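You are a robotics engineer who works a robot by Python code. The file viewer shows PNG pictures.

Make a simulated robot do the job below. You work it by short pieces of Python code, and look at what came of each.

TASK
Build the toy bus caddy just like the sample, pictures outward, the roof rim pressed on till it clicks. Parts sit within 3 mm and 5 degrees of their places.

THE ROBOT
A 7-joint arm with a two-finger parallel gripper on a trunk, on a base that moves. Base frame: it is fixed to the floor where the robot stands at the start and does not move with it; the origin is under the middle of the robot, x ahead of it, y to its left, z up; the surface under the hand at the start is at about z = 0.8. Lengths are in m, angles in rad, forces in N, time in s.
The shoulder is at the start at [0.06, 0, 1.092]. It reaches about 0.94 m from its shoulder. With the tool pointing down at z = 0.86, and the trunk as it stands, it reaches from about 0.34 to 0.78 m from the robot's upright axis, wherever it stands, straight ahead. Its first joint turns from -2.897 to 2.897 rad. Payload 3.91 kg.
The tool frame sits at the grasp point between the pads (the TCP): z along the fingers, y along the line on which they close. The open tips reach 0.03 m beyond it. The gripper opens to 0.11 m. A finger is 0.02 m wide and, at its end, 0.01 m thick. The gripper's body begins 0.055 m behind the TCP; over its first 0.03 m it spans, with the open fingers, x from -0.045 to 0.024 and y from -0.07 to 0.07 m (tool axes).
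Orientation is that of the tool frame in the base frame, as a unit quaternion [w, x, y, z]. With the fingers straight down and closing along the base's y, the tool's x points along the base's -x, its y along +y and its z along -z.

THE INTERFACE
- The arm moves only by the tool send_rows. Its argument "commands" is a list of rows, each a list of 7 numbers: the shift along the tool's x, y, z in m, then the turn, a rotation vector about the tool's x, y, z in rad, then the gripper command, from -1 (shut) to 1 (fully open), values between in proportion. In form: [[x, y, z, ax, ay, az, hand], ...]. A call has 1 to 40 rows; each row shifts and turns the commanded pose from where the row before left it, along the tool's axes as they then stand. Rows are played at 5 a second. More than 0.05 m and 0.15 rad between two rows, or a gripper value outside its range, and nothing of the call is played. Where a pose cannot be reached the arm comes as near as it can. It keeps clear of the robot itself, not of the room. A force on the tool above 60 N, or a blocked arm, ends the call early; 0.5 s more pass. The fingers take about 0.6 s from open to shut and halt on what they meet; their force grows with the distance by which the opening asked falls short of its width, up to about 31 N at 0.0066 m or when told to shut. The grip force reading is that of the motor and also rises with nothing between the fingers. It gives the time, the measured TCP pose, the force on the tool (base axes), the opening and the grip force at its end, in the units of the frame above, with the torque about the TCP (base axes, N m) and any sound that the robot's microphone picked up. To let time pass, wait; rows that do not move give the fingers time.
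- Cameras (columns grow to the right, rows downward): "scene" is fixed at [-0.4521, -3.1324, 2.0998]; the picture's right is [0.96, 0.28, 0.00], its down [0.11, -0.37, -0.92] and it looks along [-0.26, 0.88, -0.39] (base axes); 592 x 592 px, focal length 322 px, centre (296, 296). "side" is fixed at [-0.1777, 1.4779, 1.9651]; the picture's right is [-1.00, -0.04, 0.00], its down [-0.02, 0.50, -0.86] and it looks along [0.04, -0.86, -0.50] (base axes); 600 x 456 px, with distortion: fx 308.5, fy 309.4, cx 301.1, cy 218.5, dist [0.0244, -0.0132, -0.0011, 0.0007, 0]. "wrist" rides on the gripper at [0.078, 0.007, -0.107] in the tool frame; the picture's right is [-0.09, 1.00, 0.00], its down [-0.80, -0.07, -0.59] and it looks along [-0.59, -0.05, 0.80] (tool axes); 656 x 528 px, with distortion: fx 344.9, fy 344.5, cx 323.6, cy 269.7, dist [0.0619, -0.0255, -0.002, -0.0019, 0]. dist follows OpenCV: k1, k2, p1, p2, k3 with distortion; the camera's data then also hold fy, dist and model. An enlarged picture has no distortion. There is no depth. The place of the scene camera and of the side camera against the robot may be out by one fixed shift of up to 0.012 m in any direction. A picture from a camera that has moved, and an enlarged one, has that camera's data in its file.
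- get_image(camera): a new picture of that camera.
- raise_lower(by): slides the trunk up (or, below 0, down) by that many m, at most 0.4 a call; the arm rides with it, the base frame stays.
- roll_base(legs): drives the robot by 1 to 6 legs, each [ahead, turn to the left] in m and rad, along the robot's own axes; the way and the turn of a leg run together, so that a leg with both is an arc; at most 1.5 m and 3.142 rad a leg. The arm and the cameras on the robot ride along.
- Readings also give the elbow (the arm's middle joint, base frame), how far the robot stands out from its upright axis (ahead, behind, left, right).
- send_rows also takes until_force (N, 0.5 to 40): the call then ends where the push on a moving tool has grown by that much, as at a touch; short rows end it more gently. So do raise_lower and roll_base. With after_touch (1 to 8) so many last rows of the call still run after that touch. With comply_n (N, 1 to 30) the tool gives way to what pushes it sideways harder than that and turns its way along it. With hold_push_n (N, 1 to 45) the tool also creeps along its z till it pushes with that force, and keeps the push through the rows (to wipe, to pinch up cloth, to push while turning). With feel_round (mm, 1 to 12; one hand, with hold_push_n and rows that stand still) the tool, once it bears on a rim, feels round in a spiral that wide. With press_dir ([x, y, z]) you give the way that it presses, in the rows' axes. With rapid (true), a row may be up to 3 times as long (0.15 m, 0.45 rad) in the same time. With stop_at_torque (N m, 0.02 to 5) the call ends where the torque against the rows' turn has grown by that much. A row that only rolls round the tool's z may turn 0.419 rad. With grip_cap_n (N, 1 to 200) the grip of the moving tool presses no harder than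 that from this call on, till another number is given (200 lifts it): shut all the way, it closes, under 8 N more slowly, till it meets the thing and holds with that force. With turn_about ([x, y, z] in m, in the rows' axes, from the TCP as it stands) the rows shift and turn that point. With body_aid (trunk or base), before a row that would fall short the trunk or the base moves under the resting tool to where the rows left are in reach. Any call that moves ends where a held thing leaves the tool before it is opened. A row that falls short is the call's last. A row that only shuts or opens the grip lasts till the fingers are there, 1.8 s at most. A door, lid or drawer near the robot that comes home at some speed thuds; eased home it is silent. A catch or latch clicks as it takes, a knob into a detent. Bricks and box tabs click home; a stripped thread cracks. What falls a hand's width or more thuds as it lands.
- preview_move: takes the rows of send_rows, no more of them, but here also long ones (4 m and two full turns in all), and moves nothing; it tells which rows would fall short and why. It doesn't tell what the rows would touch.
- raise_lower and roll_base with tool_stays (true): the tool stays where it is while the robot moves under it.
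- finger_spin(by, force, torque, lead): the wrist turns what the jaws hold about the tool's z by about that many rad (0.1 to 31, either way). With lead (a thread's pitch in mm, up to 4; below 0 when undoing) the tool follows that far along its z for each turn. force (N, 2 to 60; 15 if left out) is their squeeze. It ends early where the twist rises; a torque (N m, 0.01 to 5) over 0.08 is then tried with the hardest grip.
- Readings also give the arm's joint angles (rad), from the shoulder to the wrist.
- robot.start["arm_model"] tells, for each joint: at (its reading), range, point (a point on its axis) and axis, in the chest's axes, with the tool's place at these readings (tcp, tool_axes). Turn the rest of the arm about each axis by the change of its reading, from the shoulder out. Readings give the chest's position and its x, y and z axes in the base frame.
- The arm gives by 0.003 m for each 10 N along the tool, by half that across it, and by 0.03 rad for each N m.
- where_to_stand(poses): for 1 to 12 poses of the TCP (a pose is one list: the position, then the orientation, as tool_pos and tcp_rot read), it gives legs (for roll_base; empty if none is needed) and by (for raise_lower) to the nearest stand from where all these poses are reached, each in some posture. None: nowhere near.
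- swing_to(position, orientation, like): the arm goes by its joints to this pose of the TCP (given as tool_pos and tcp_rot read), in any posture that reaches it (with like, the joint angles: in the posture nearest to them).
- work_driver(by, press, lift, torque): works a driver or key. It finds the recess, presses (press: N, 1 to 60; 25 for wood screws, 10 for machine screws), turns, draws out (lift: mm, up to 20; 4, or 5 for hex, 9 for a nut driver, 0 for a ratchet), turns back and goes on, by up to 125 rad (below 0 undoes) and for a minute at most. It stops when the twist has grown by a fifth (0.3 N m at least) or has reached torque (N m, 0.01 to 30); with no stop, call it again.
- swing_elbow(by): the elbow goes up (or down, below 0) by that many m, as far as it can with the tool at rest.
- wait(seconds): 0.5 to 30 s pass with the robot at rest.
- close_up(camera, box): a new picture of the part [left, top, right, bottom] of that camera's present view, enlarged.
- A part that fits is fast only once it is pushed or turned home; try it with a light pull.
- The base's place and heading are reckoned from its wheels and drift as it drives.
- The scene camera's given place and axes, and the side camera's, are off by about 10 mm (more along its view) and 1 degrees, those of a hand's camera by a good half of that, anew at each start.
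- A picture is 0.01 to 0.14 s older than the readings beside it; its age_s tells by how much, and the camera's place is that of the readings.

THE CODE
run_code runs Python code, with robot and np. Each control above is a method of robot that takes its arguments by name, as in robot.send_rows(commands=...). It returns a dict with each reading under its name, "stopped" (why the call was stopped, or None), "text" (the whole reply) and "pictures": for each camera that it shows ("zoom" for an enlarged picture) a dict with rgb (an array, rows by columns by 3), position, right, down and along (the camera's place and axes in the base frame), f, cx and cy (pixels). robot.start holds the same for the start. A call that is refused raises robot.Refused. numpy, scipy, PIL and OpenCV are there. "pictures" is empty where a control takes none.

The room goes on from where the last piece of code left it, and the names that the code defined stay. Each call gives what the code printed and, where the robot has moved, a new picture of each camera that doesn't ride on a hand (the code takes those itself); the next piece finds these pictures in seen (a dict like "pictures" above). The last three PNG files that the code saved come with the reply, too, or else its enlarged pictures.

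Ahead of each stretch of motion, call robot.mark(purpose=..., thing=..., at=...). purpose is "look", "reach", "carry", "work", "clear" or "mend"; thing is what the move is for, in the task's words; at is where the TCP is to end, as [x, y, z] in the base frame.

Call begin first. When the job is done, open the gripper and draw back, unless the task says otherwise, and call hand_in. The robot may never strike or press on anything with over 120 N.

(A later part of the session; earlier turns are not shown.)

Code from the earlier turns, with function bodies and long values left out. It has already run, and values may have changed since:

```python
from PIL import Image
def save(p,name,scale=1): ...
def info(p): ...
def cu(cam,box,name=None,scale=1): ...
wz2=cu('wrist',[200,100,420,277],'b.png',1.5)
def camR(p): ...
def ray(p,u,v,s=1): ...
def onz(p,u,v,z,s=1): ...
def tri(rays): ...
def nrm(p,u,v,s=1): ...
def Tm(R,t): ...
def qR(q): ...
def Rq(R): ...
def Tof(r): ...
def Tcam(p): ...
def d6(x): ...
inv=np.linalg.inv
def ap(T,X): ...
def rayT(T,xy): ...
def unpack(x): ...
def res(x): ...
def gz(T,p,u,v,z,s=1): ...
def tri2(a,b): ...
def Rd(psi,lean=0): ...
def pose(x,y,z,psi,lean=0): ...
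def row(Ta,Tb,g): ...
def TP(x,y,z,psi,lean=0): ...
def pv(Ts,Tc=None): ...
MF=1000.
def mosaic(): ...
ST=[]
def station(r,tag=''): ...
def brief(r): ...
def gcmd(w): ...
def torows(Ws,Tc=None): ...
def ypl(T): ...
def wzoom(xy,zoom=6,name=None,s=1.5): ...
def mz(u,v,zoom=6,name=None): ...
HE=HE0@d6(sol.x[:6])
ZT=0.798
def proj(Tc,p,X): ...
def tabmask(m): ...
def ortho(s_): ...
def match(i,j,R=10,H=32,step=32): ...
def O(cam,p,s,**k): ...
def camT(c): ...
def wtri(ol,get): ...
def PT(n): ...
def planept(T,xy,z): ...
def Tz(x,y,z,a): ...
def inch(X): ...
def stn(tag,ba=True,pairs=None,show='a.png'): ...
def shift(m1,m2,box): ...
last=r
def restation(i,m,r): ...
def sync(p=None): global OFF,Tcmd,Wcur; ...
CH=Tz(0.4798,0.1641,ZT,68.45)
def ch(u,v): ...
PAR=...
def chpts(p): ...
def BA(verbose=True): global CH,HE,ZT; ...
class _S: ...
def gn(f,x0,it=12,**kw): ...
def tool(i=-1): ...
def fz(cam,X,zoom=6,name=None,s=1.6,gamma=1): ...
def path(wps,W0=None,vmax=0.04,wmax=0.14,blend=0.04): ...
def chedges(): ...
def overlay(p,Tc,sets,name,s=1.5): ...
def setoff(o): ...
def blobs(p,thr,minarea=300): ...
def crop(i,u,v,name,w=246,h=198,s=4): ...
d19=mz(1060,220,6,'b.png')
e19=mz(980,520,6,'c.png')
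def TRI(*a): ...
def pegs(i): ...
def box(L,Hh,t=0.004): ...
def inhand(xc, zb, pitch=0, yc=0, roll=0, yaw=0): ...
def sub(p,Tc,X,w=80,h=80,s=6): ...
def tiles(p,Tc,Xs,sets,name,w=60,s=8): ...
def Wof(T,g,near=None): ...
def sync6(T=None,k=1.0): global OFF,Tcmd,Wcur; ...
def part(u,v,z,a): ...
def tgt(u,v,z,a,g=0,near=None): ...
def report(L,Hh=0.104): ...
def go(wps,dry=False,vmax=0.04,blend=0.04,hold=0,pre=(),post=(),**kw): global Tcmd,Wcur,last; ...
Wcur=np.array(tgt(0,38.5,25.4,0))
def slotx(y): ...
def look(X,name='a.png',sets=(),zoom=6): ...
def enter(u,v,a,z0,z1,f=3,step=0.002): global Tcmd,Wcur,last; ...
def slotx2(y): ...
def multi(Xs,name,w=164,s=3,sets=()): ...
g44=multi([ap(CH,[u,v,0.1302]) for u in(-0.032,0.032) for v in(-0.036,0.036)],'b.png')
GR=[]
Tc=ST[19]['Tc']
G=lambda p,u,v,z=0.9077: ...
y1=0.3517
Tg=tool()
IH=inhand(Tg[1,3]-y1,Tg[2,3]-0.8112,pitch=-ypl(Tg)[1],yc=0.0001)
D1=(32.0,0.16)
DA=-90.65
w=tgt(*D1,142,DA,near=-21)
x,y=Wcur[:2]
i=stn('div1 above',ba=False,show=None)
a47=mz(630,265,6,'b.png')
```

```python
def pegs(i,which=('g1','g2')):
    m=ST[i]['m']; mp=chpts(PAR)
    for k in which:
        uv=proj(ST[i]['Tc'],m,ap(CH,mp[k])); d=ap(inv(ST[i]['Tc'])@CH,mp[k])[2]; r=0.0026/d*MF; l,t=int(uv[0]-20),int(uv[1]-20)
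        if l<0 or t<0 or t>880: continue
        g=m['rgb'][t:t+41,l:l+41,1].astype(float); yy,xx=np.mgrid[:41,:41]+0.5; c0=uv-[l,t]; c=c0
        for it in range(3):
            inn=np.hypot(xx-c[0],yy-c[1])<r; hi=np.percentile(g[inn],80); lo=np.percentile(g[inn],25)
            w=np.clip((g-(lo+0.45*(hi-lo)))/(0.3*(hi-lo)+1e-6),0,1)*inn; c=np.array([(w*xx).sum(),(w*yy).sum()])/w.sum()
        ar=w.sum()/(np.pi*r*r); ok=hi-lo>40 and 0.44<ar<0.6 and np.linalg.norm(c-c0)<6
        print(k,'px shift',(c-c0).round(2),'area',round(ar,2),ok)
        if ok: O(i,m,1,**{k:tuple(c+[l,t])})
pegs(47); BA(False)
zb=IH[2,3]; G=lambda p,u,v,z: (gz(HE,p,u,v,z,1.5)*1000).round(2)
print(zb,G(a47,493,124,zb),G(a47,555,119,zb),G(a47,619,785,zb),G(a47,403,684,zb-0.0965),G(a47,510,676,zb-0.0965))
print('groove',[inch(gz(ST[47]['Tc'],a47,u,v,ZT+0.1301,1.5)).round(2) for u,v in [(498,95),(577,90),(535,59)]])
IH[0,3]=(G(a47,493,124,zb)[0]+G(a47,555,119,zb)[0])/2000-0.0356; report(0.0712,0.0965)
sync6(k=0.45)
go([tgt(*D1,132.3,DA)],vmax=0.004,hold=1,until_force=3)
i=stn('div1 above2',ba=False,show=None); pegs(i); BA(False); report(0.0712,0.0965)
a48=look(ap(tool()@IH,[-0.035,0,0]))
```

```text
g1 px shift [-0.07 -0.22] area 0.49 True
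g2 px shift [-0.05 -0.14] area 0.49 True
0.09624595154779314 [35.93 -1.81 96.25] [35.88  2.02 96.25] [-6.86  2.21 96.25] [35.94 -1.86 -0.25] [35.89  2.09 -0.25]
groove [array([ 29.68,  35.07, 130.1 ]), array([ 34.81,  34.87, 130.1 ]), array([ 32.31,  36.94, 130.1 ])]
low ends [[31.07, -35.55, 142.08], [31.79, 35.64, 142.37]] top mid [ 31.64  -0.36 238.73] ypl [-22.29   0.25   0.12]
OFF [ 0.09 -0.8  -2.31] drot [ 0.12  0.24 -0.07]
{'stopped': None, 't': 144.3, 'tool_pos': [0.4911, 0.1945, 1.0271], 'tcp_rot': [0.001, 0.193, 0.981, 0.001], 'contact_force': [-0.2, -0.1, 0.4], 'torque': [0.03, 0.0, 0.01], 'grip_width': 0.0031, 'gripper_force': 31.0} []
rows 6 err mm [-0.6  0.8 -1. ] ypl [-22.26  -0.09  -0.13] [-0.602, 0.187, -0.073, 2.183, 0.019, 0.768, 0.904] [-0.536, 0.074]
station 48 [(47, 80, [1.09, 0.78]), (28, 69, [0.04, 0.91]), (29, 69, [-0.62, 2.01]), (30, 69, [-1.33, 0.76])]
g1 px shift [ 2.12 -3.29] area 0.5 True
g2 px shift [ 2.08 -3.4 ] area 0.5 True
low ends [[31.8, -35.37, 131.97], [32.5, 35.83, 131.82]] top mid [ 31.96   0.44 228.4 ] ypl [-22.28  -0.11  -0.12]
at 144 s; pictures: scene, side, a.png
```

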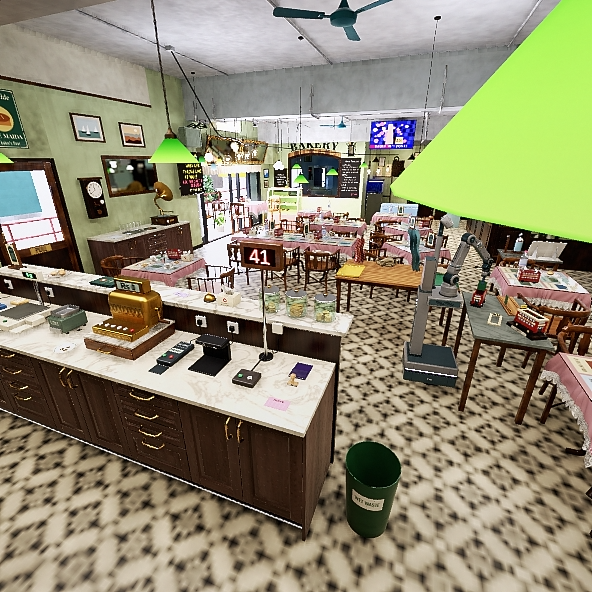

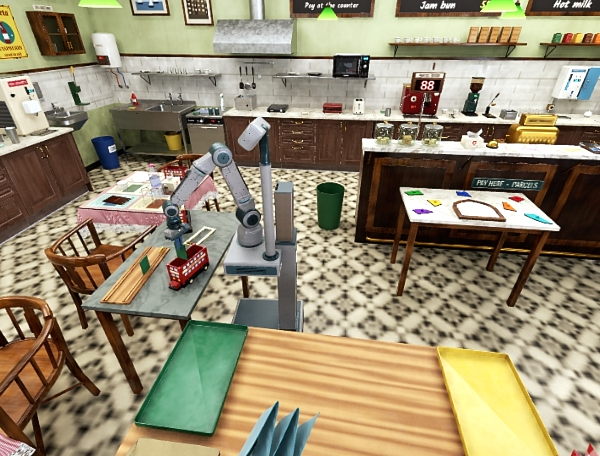

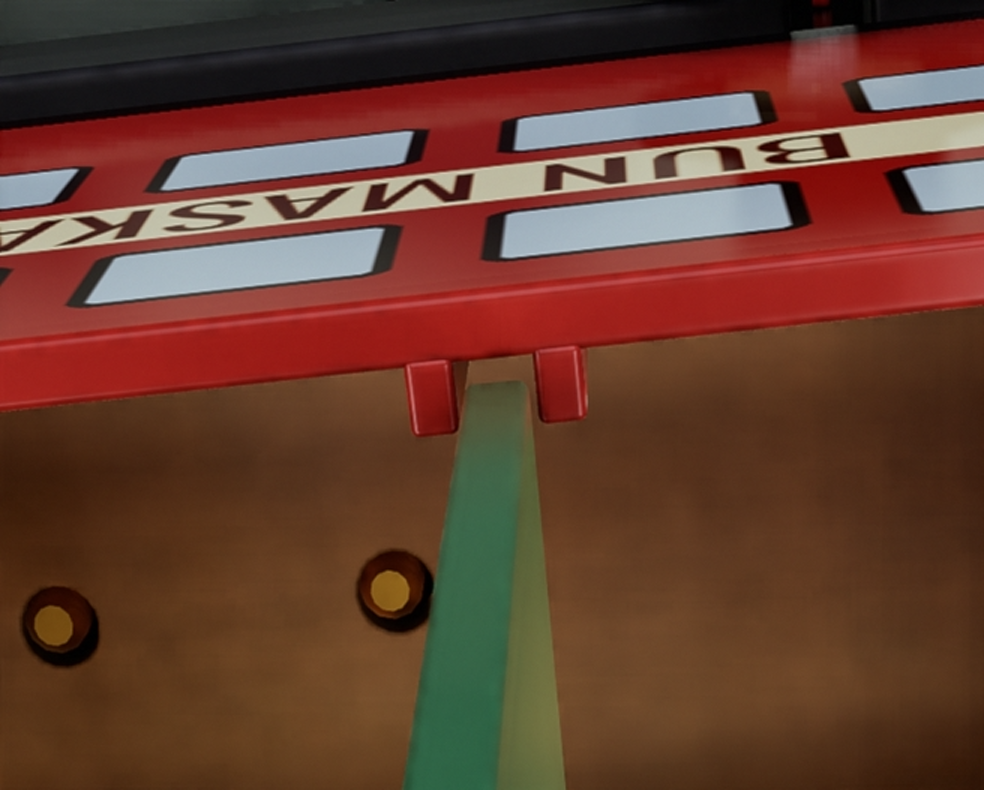

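```python
enter(*D1,DA,132.1,123)
if not last['stopped']:
    go([tgt(*D1,31.5,DA)],vmax=0.005,until_force=6)
i=stn('div1 down',ba=False,show=None); BA(False); report(0.0712,0.0965); overlay(ST[i]['m'],ST[i]['Tc'],[chedges()],'a.png',0.7)
s41=fz('side',[0.50,0.15,0.92],8,'c.png')
```

```text
{'stopped': None, 't': 146.1, 'tool_pos': [0.4909, 0.1925, 1.0188], 'tcp_rot': [0.001, 0.193, 0.981, 0.001], 'contact_force': [0.1, 0.5, -0.3], 'torque': [0.01, -0.03, -0.02], 'grip_width': 0.0031, 'gripper_force': 30.8} []
{'stopped': "stopped in row 21: the force on the tool changed by as much as was asked; the commanded pose now lies on the row's line, as far along as the tool got", 't': 151.1, 'tool_pos': [0.491, 0.1938, 0.9294], 'tcp_rot': [0.001, 0.193, 0.981, 0.001], 'contact_force': [0.3, -0.7, 1.7], 'torque': [0.0, 0.01, 0.01], 'grip_width': 0.0031, 'gripper_force': 31.2} []
rows 21 err mm [-0.7  0.1  2.1] ypl [-22.26  -0.09  -0.13] [-0.585, 0.401, -0.058, 2.257, 0.049, 0.482, 0.878] [-0.536, 0.074]
station 49 [(48, 28, [-0.26, -0.7]), (30, 28, [-1.7, 0.08]), (29, 28, [-0.83, 1.28]), (28, 28, [-0.23, 0.14])]
low ends [[32.1, -35.75, 33.64], [32.82, 35.45, 33.49]] top mid [ 32.21   0.05 130.06] ypl [-22.29  -0.1   -0.15]
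at 151 s; pictures: scene, side, a.png, c.png
```

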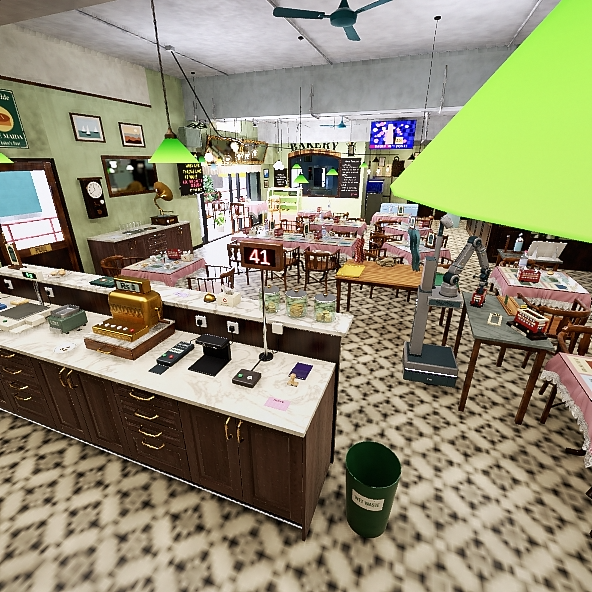

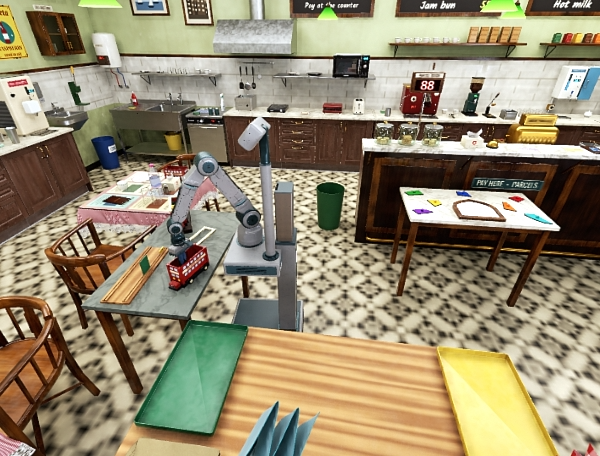

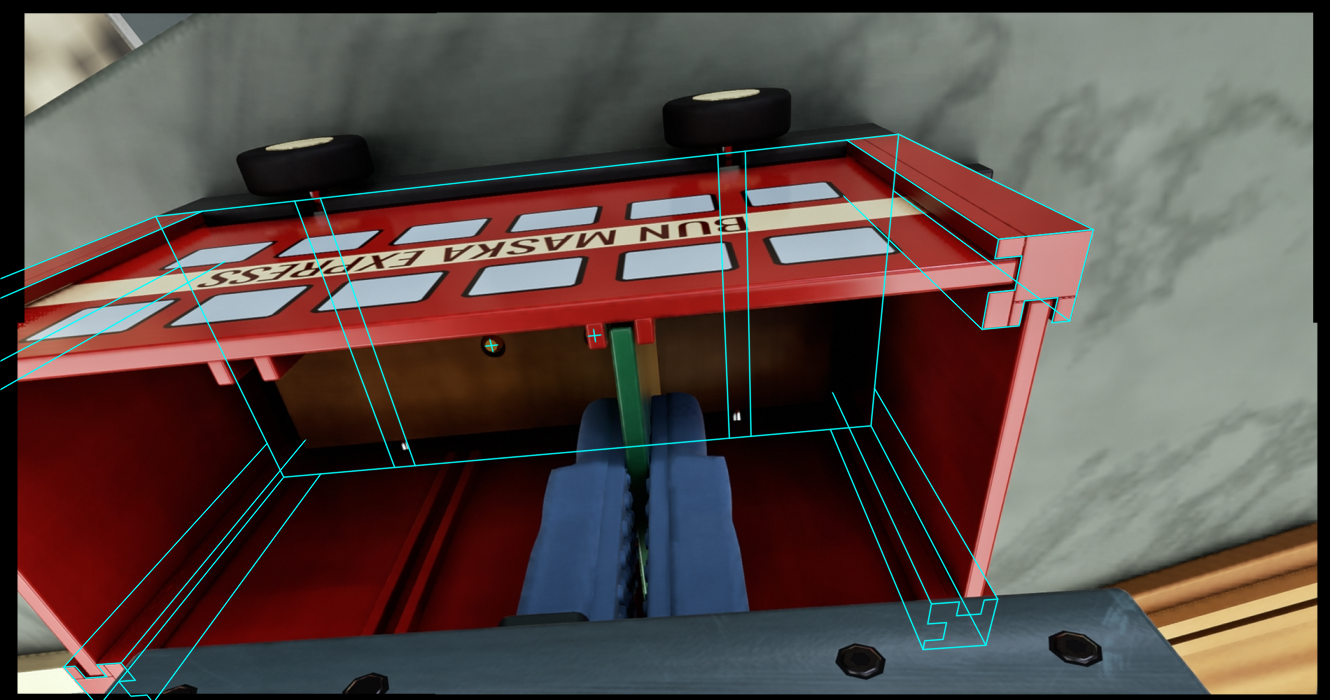

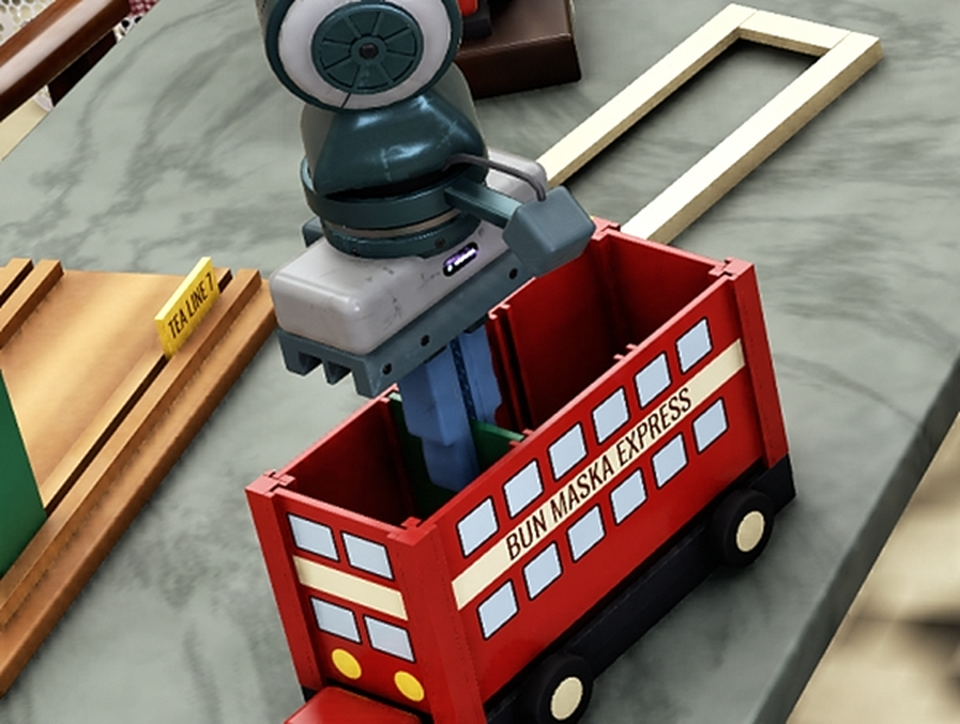

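```python
robot.mark(purpose='clear',thing='first divider',at=[Wcur[0],Wcur[1],0.985])
go([[Wcur[0],Wcur[1],0.985,Wcur[3],0,0.032]],pre=[0.02,0.028],vmax=0.035)
i=stn('after div1',ba=False,show=None); pegs(i); BA(False)
g50=multi([ap(CH,[u,v,0.1302]) for u in(-0.032,0.032) for v in(-0.036,0.036)],'c.png'); i50=i
y2=0.172
sync(Wcur[:3]+(tool()[:3,3]-Wcur[:3])*0.4)
robot.mark(purpose='reach',thing='second divider',at=[slotx(y2),y2,0.907])
go([[Wcur[0]+0.025,Wcur[1],1.0,-27,0,0.032],[slotx(y2),y2,0.99,-92.04,0,0.032],[slotx(y2)+0.0002,y2,0.907,-92.04,0,0.03]],post=[0.016,0.006,0,0,0])
i=stn('grip div2',ba=False,show=None); BA(False); Tg=tool(); print(Tg[:3,3],ypl(Tg),slotx(y2))
assert 0.0025<last['grip_width']<0.004
IH=inhand(y2-Tg[1,3],Tg[2,3]-0.8112,pitch=-ypl(Tg)[1],yc=0.0001)
D2=(-31.93,0.27)
w=tgt(*D2,142,DA,near=-21)
robot.mark(purpose='carry',thing='second divider',at=tgt(*D2,33.5,DA)[:3])
x,y=Wcur[:2]
go([[x,y,0.955,-92.04,0,0],[x-0.02,y,1.06,-86,0,0],w[:2]+[1.068]+w[3:],w],hold=1)
i=stn('div2 above',ba=False,show=None); pegs(i); BA(False); report(0.0712,0.0965); overlay(ST[i]['m'],ST[i]['Tc'],[chedges(),ap(tool()@IH,box(0.0712,0.0965))],'a.png',0.7)
a52=mz(630,265,6,'b.png')
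```

```text
{'stopped': None, 't': 153.2, 'tool_pos': [0.492, 0.1954, 0.9846], 'tcp_rot': [0.001, 0.193, 0.981, 0.001], 'contact_force': [0.8, -0.1, -0.4], 'torque': [0.0, -0.01, 0.0], 'grip_width': 0.0312, 'gripper_force': 0.1} []
rows 7 err mm [ 0.3  1.7 -0.4] ypl [-22.26  -0.09  -0.13] [-0.597, 0.274, -0.068, 2.224, 0.03, 0.642, 0.897] [-0.536, 0.074]
station 50 [(48, 58, [1.3, 0.27]), (47, 57, [2.41, 1.08]), (28, 54, [1.36, 1.17]), (29, 54, [0.73, 2.27])]
g1 px shift [3.45 0.25] area 0.48 True
g2 px shift [3.32 0.81] area 0.51 False
OFF mm [ 0.0698 -0.3843 -2.5007]
{'stopped': None, 't': 157.6, 'tool_pos': [0.72, 0.1705, 0.9068], 'tcp_rot': [0.0, 0.719, 0.695, 0.003], 'contact_force': [1.1, 0.1, 0.4], 'torque': [0.04, -0.04, 0.03], 'grip_width': 0.003, 'gripper_force': 31.2} ['mean force: [0.08, -0.06, 0.17]']
rows 19 err mm [-1.5 -1.5 -0.2] ypl [-91.95   0.25  -0.24] [-0.499, 0.831, -0.305, 1.524, 0.311, 0.829, 1.684] [-0.536, 0.074]
station 51 [(41, 40, [-0.59, 0.36]), (42, 38, [-0.76, -0.19]), (21, 41, [-0.23, 0.19]), (22, 42, [-0.65, -0.78])]
[0.7206 0.171  0.907 ] [-92.0799   0.1884  -0.2299] 0.721339683675542
{'stopped': None, 't': 160.9, 'tool_pos': [0.469, 0.1333, 1.0372], 'tcp_rot': [-0.003, 0.194, 0.981, -0.002], 'contact_force': [1.0, 0.7, -0.5], 'torque': [0.02, 0.03, 0.01], 'grip_width': 0.003, 'gripper_force': 30.9} []
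rows 16 err mm [ 0.2 -0.7 -0.2] ypl [-22.37   0.29   0.29] [-0.571, 0.065, -0.161, 2.309, 0.012, 0.773, 0.791] [-0.536, 0.074]
station 52 [(34, 56, [0.22, 0.16]), (35, 55, [0.69, -1.05]), (36, 55, [1.42, 0.97]), (37, 51, [-0.2, 1.65])]
g1 px shift [0.58 2.32] area 0.52 True
g2 px shift [0.26 2.62] area 0.5 True
low ends [[-33.39, -34.7, 141.77], [-32.69, 36.5, 141.74]] top mid [-32.54   0.94 238.26] ypl [-22.27   0.16   0.3 ]
at 161 s; pictures: scene, side, c.png, a.png, b.png
```

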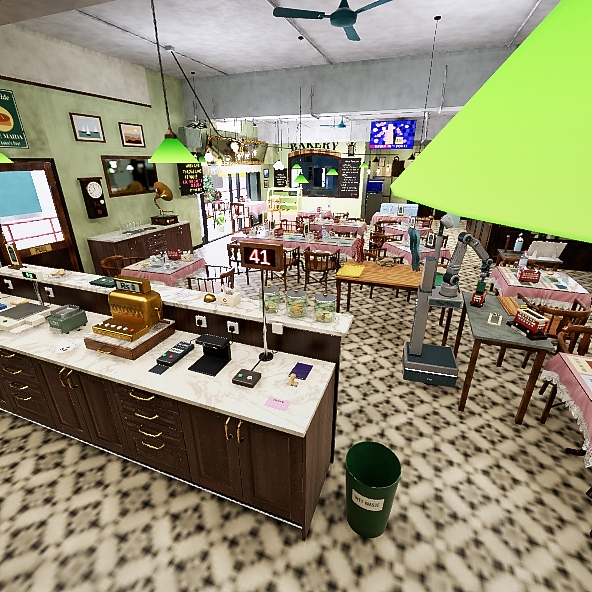

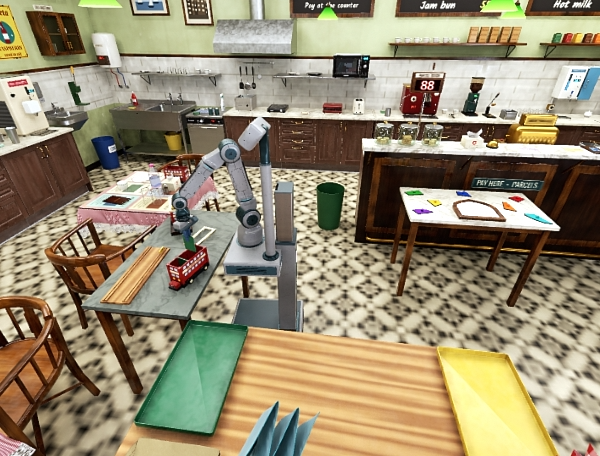

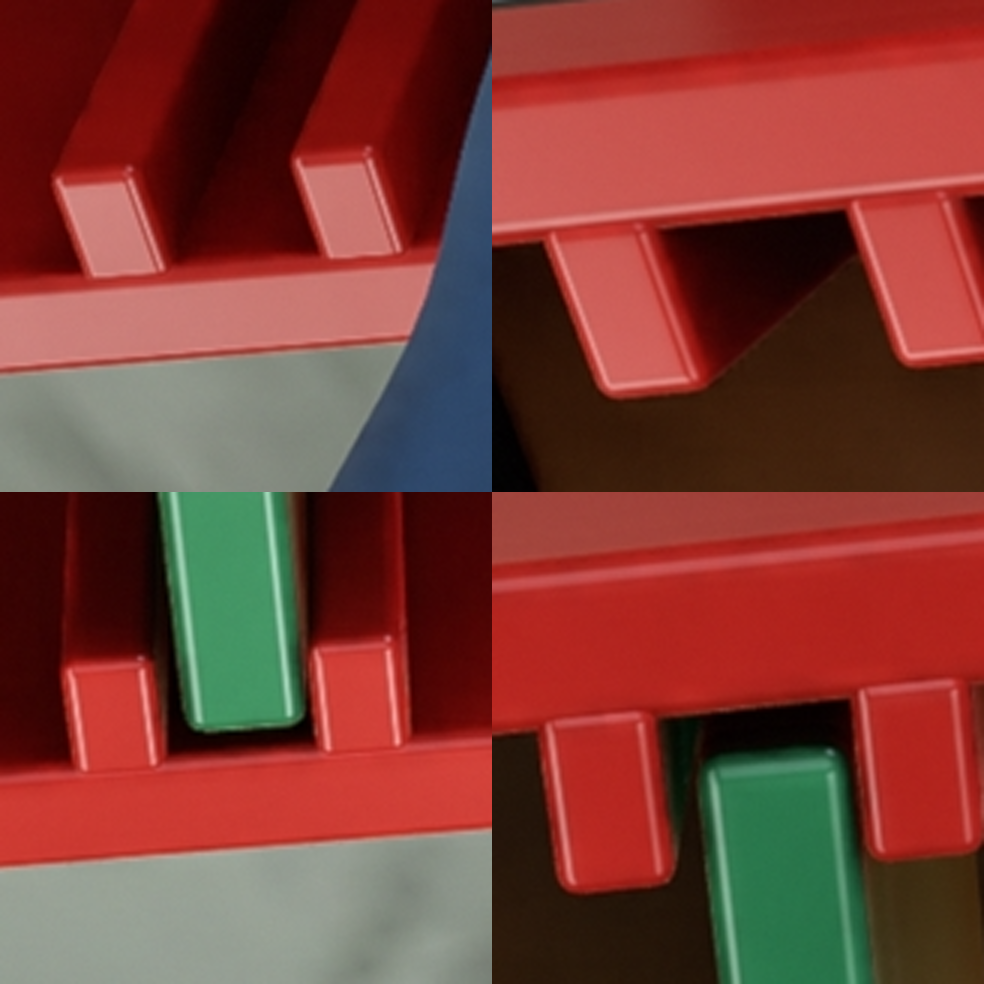

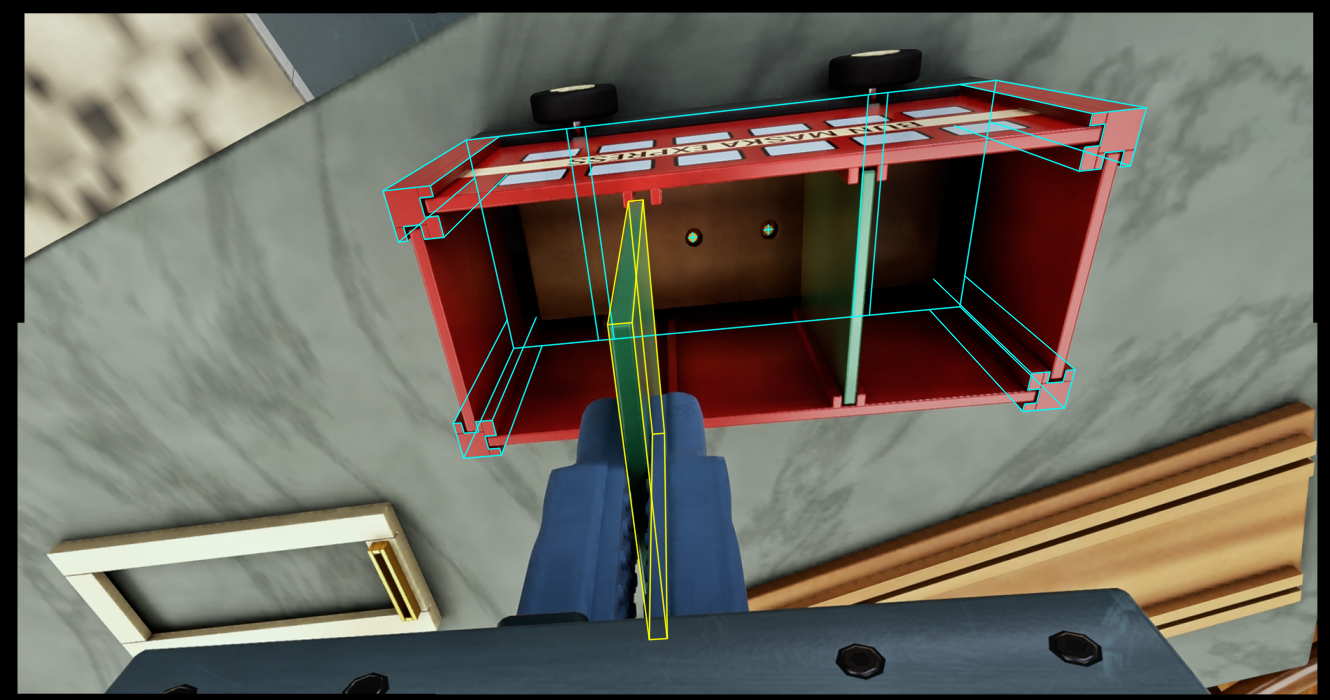

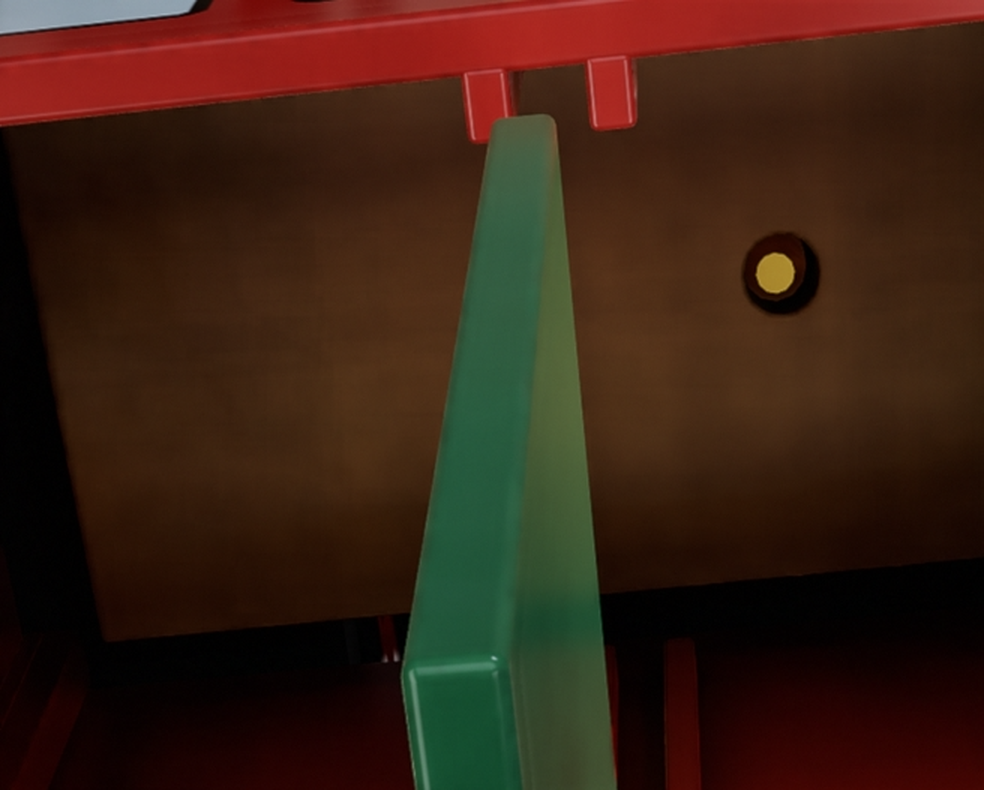

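```python
Tc=ST[i50]['Tc']; GR=[]
for p,pts in zip(g50[:2],[[(155,220),(305,210),(245,268)],[(678,305),(872,285),(750,219)]]):
    X=[inch(gz(Tc,p,u,v,ZT+0.1301)) for u,v in pts]; GR.append([(X[0][0]+X[1][0])/2,X[2][1],X[1][0]-X[0][0]]); print(np.round(GR[-1],2))
print('groove',[inch(gz(ST[52]['Tc'],a52,u,v,ZT+0.1301,1.5)).round(2) for u,v in [(510,100),(587,95),(548,65)]])
zb=IH[2,3]; G=lambda p,u,v,z: (gz(HE,p,u,v,z,1.5)*1000).round(2)
print(zb,G(a52,492,120,zb),G(a52,555,113,zb),G(a52,619,785,zb),G(a52,401,668,zb-0.0965),G(a52,508,660,zb-0.0965))
IH[0,3]=(G(a52,492,120,zb)[0]+G(a52,555,113,zb)[0])/2000-0.0356; report(0.0712,0.0965)
D2=((GR[0][0]+GR[1][0])/4+D2[0]/2,0.2); print(D2)
sync6(k=0.45)
go([tgt(*D2,132.3,DA)],vmax=0.004,hold=1,until_force=3)
i=stn('div2 above2',ba=False,show=None); pegs(i); BA(False); report(0.0712,0.0965)
a48=look(ap(tool()@IH,[-0.035,0,0]))
```

```text
[-32.18 -36.8    5.01]
[-31.54  36.66   5.16]
groove [array([-34.04,  35.02, 130.1 ]), array([-29.05,  34.83, 130.1 ]), array([-31.37,  36.82, 130.1 ])]
0.09581624334418504 [36.23 -1.81 95.82] [36.28  2.08 95.82] [-6.7   2.23 95.82] [36.69 -1.79 -0.68] [36.64  2.13 -0.68]
low ends [[-33.39, -35.03, 141.77], [-32.69, 36.16, 141.74]] top mid [-32.54   0.6  238.26] ypl [-22.27   0.16   0.3 ]
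(np.float64(-31.89634960751115), 0.2)
OFF [-0.3  -0.54 -2.6 ] drot [ 0.3  -0.02 -0.09]
{'stopped': None, 't': 162.2, 'tool_pos': [0.4684, 0.1342, 1.0271], 'tcp_rot': [-0.001, 0.193, 0.981, 0.003], 'contact_force': [1.0, -0.3, 0.5], 'torque': [-0.01, 0.01, -0.01], 'grip_width': 0.003, 'gripper_force': 31.6} []
rows 5 err mm [-0.2  0.1 -0.6] ypl [-22.26   0.18  -0.32] [-0.565, 0.08, -0.161, 2.327, 0.028, 0.733, 0.775] [-0.536, 0.074]
station 53 [(52, 78, [-0.77, 0.05]), (34, 48, [-0.3, 0.2]), (47, 42, [0.56, -0.93]), (35, 51, [0.15, -1.0])]
g1 px shift [-1.24 -1.49] area 0.52 True
g2 px shift [-1.58 -1.44] area 0.51 True
low ends [[-31.53, -35.22, 132.5], [-30.83, 35.98, 132.36]] top mid [-31.86   0.58 228.93] ypl [-22.28   0.07  -0.41]
at 162 s; pictures: scene, side, a.png
```

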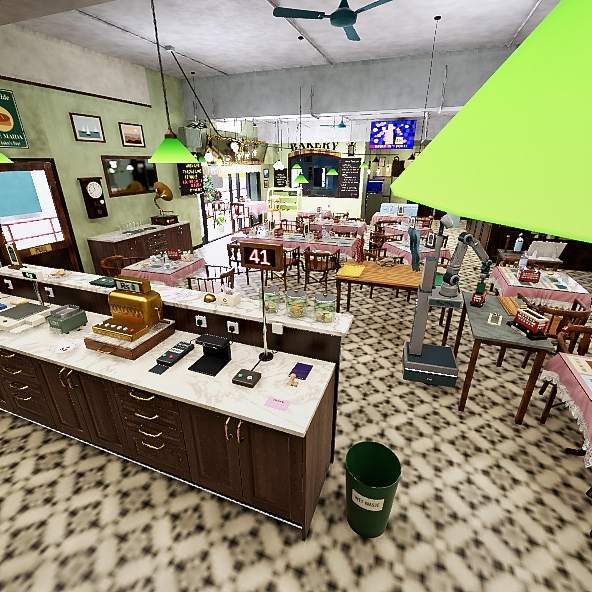

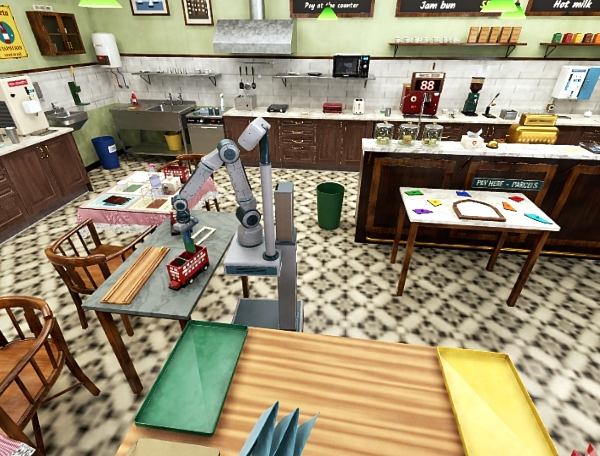

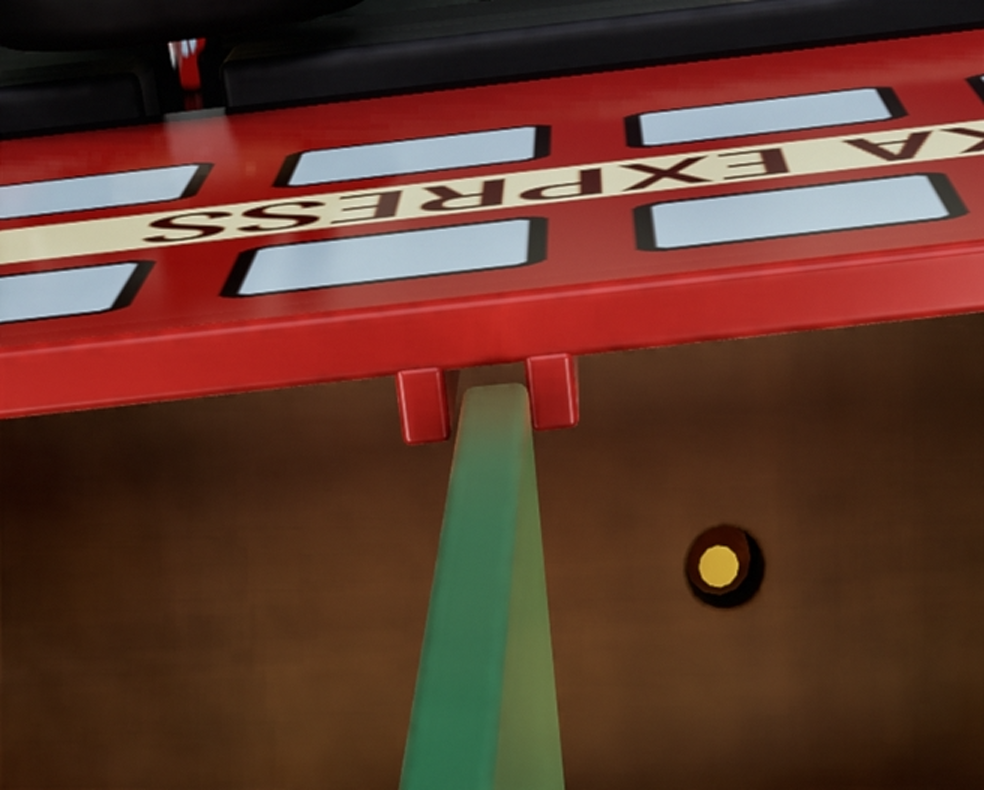

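```python
enter(D2[0]-0.35,D2[1],DA,132.2,123)
if not last['stopped']:
    go([tgt(D2[0]-0.1,D2[1],31.5,DA)],vmax=0.005,until_force=6)
i=stn('div2 down',ba=False,show=None); BA(False); report(0.0712,0.0965); overlay(ST[i]['m'],ST[i]['Tc'],[chedges()],'a.png',0.7)
s41=fz('side',[0.50,0.15,0.92],8,'c.png')
```

```text
{'stopped': None, 't': 164.0, 'tool_pos': [0.4689, 0.1342, 1.0182], 'tcp_rot': [-0.001, 0.194, 0.981, 0.003], 'contact_force': [-0.1, 0.9, -0.3], 'torque': [0.01, 0.02, -0.03], 'grip_width': 0.003, 'gripper_force': 30.9} []
{'stopped': "stopped in row 21: the force on the tool changed by as much as was asked; the commanded pose now lies on the row's line, as far along as the tool got", 't': 169.0, 'tool_pos': [0.4689, 0.1337, 0.9284], 'tcp_rot': [-0.001, 0.193, 0.981, 0.003], 'contact_force': [-0.3, -0.2, 0.6], 'torque': [-0.03, -0.01, 0.03], 'grip_width': 0.003, 'gripper_force': 31.0} []
rows 21 err mm [ 0.3 -0.3  1.5] ypl [-22.26   0.18  -0.32] [-0.52, 0.325, -0.12, 2.409, 0.112, 0.408, 0.693] [-0.536, 0.074]
station 54 [(52, 9, [0.37, -0.04]), (53, 9, [0.88, -0.17]), (48, 11, [0.82, -1.48]), (34, 9, [0.59, 0.12])]
low ends [[-31.93, -35.41, 33.13], [-31.2, 35.79, 33.03]] top mid [-32.11   0.33 129.58] ypl [-22.3    0.11  -0.33]
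at 169 s; pictures: scene, side, a.png, c.png
```

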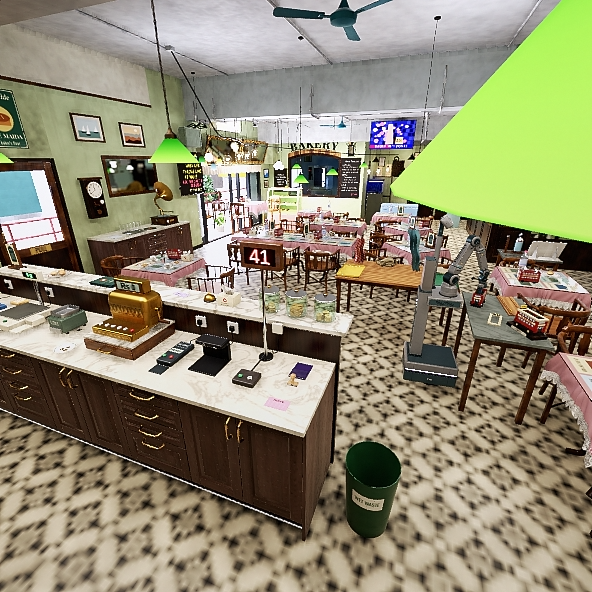

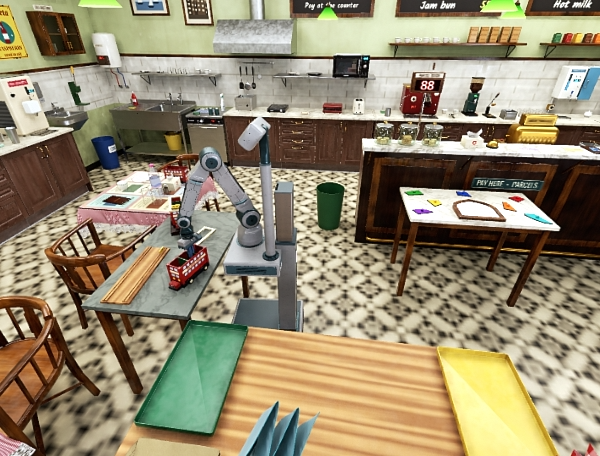

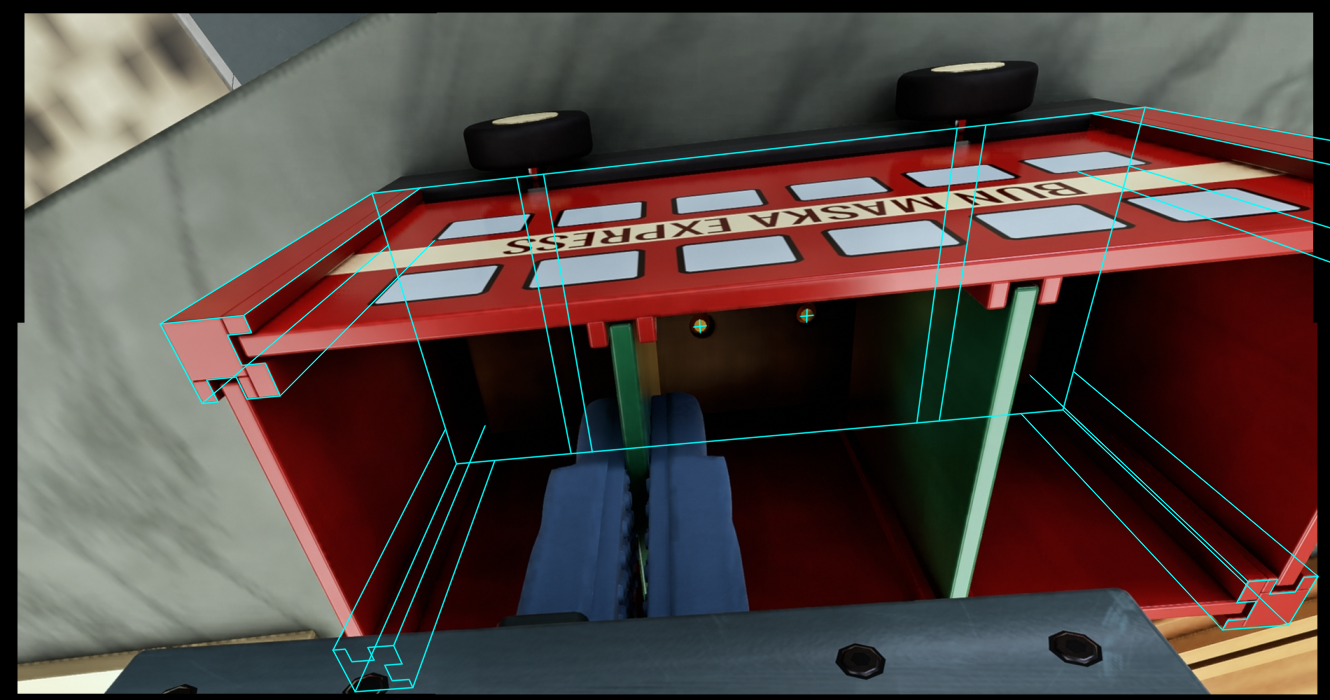

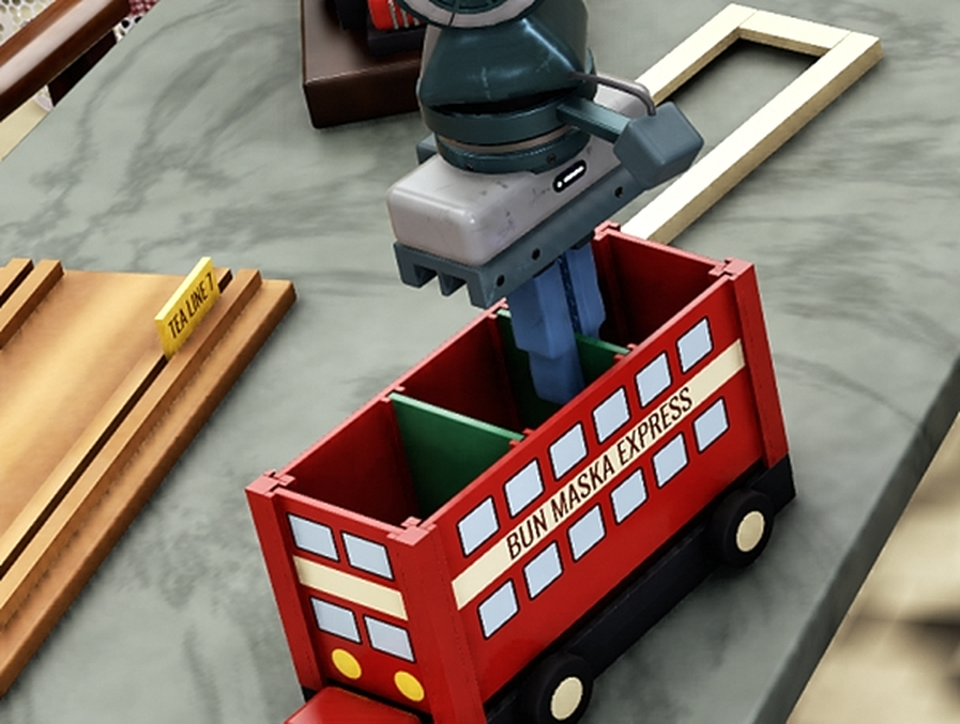

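```python
for k in ['r1','r2','r3','r4']: print(k,PT(k))
sr=fz('side',[0.54,-0.2,0.81],10,'a.png'); cr=fz('scene',[0.54,-0.2,0.81],20,'b.png'); ss=fz('side',[0.69,-0.26,0.92],10,'c.png'); print(sr['f'],cr['f'])
```

```text
r1 [ 0.4628 -0.2849  0.8112]
r2 [ 0.5532 -0.3163  0.8097]
r3 [ 0.6239 -0.1101  0.8106]
r4 [ 0.5331 -0.0793  0.8123]
3048.8 5147.7
at 169 s; pictures: a.png, b.png, c.png
```

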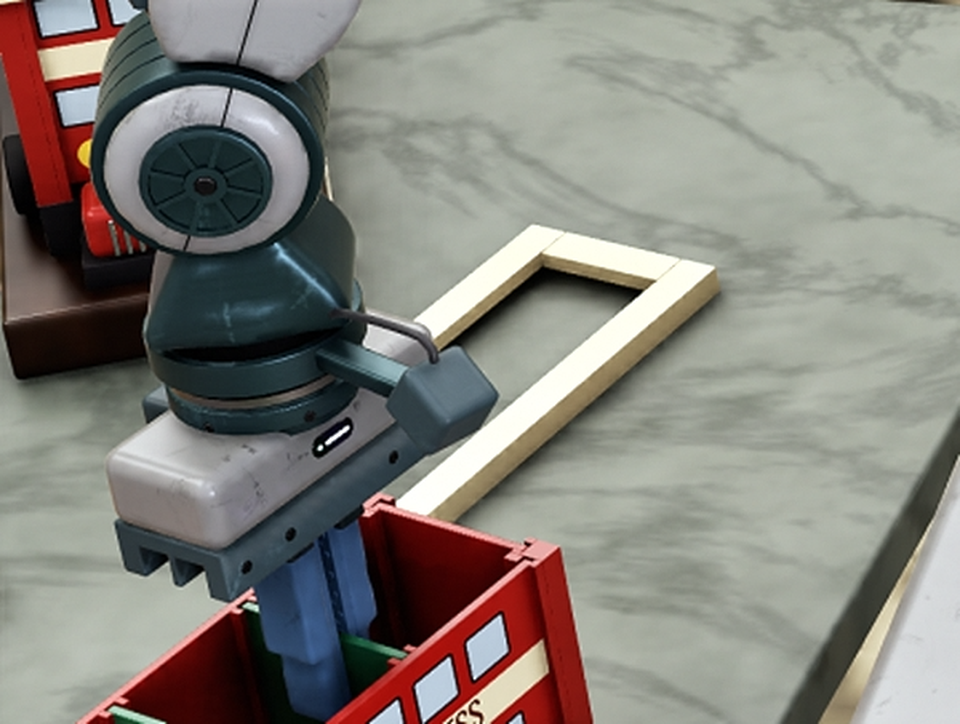

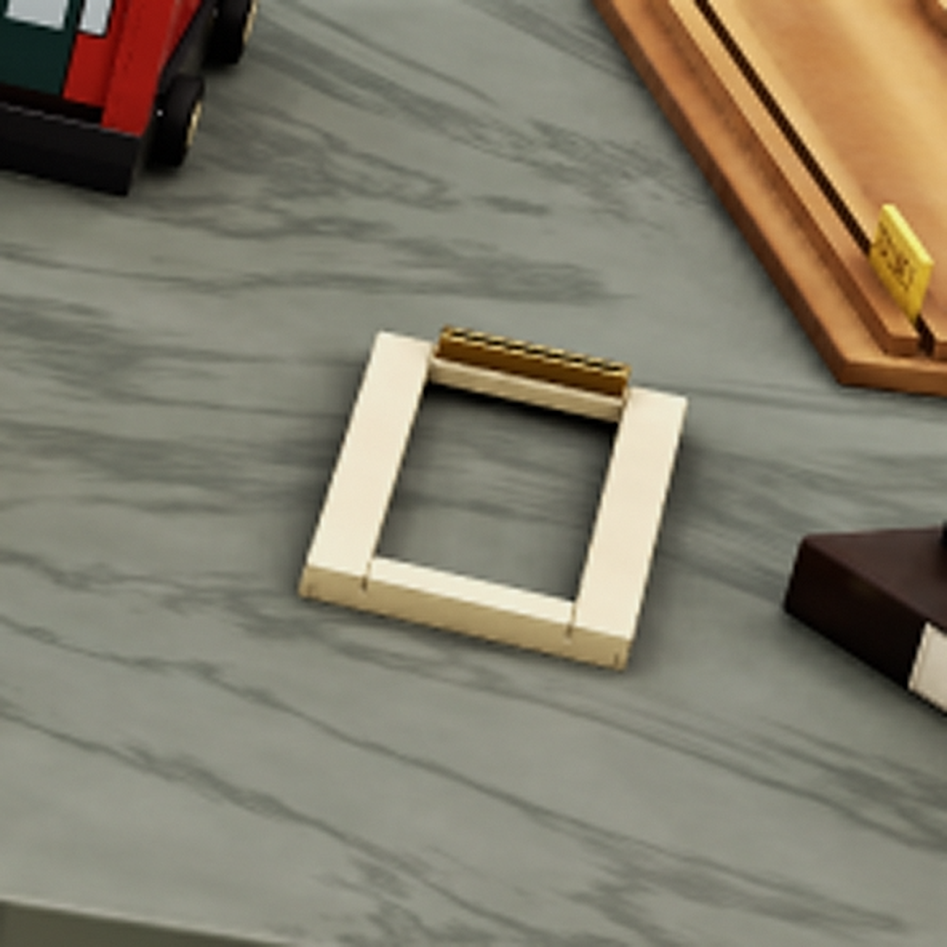

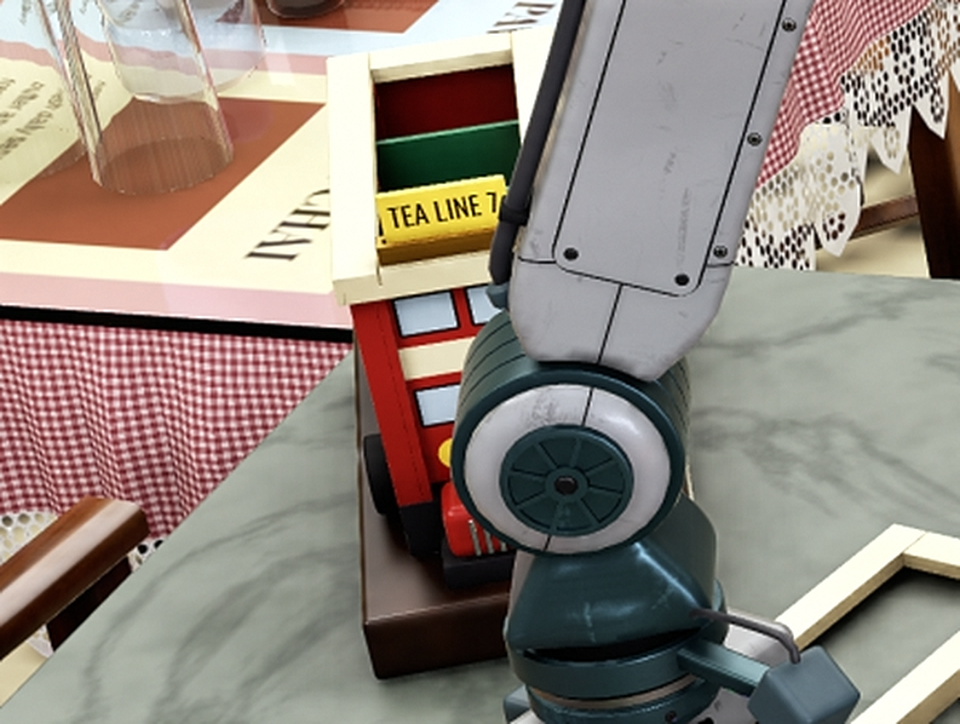

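```python
zr_=ZT+0.0115
R4=[gz(ST[0]['Tc'],wz2,u,v,zr_,1.5) for u,v in [(82,150),(59,499),(814,661),(940,362)]]; RC=np.mean(R4,0)
RA=np.degrees(np.arctan2(*((R4[3]-R4[0])+(R4[2]-R4[1]))[1::-1])); print(RC,RA,[np.linalg.norm(R4[a]-R4[b]).round(4) for a,b in[(0,3),(1,2),(0,1),(3,2)]])
gp=RC[:2]+0.020*np.array([np.cos(np.radians(RA)),np.sin(np.radians(RA))])
robot.mark(purpose='clear',thing='second divider',at=[Wcur[0],Wcur[1],0.98])
go([[Wcur[0],Wcur[1],0.98,Wcur[3],0,0.032]],pre=[0.02,0.028],vmax=0.035)
sync(Wcur[:3]+(np.array(last['tool_pos'])-Wcur[:3])*0.4)
robot.mark(purpose='reach',thing='roof rim',at=[gp[0],gp[1],0.832])
go([[Wcur[0]+0.005,Wcur[1]-0.03,1.0,-28,0,0.05],[gp[0]-0.01,gp[1]+0.04,0.985,RA-175,0,0.11],[gp[0],gp[1],0.92,RA-180,0,0.11],[gp[0],gp[1],0.8325,RA-180,0,0.11]])
i=stn('pre rim',ba=False,show='a.png'); BA(False); print(tool()[:3,3],ypl(tool()),gp)
```

```text
[ 0.5433 -0.1976  0.8111] 70.97134418489249 [np.float64(0.2179), np.float64(0.2178), np.float64(0.0949), np.float64(0.0949)]
{'stopped': None, 't': 171.0, 'tool_pos': [0.468, 0.1332, 0.98], 'tcp_rot': [0.002, 0.194, 0.981, 0.002], 'contact_force': [-0.4, -0.9, 0.5], 'torque': [0.01, -0.01, -0.01], 'grip_width': 0.0323, 'gripper_force': 0.1} []
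rows 7 err mm [-0.6 -0.8  0. ] ypl [-22.37  -0.18  -0.27] [-0.553, 0.19, -0.152, 2.377, 0.058, 0.572, 0.745] [-0.536, 0.074]
OFF mm [-0.5314 -0.853  -2.5986]
{'stopped': None, 't': 174.7, 'tool_pos': [0.5501, -0.1791, 0.8317], 'tcp_rot': [-0.001, 0.815, 0.579, 0.002], 'contact_force': [0.3, 0.0, -0.5], 'torque': [0.03, 0.0, -0.03], 'grip_width': 0.1082, 'gripper_force': 0.1} []
rows 17 err mm [ 0.3 -0.4 -0.8] ypl [-109.22    0.25   -0.04] [0.171, 0.735, -0.314, 2.105, 0.59, 0.387, 0.944] [-0.536, 0.074]
station 55 [(0, 4, [-0.16, -1.82]), (1, 4, [-0.21, -1.8]), (37, 1, [-0.79, 0.7]), (34, 1, [-0.48, -0.86])]
[ 0.5502 -0.1783  0.8312] [-109.245     0.2557   -0.0363] [ 0.5498 -0.1787]
at 175 s; pictures: scene, side, a.png
```

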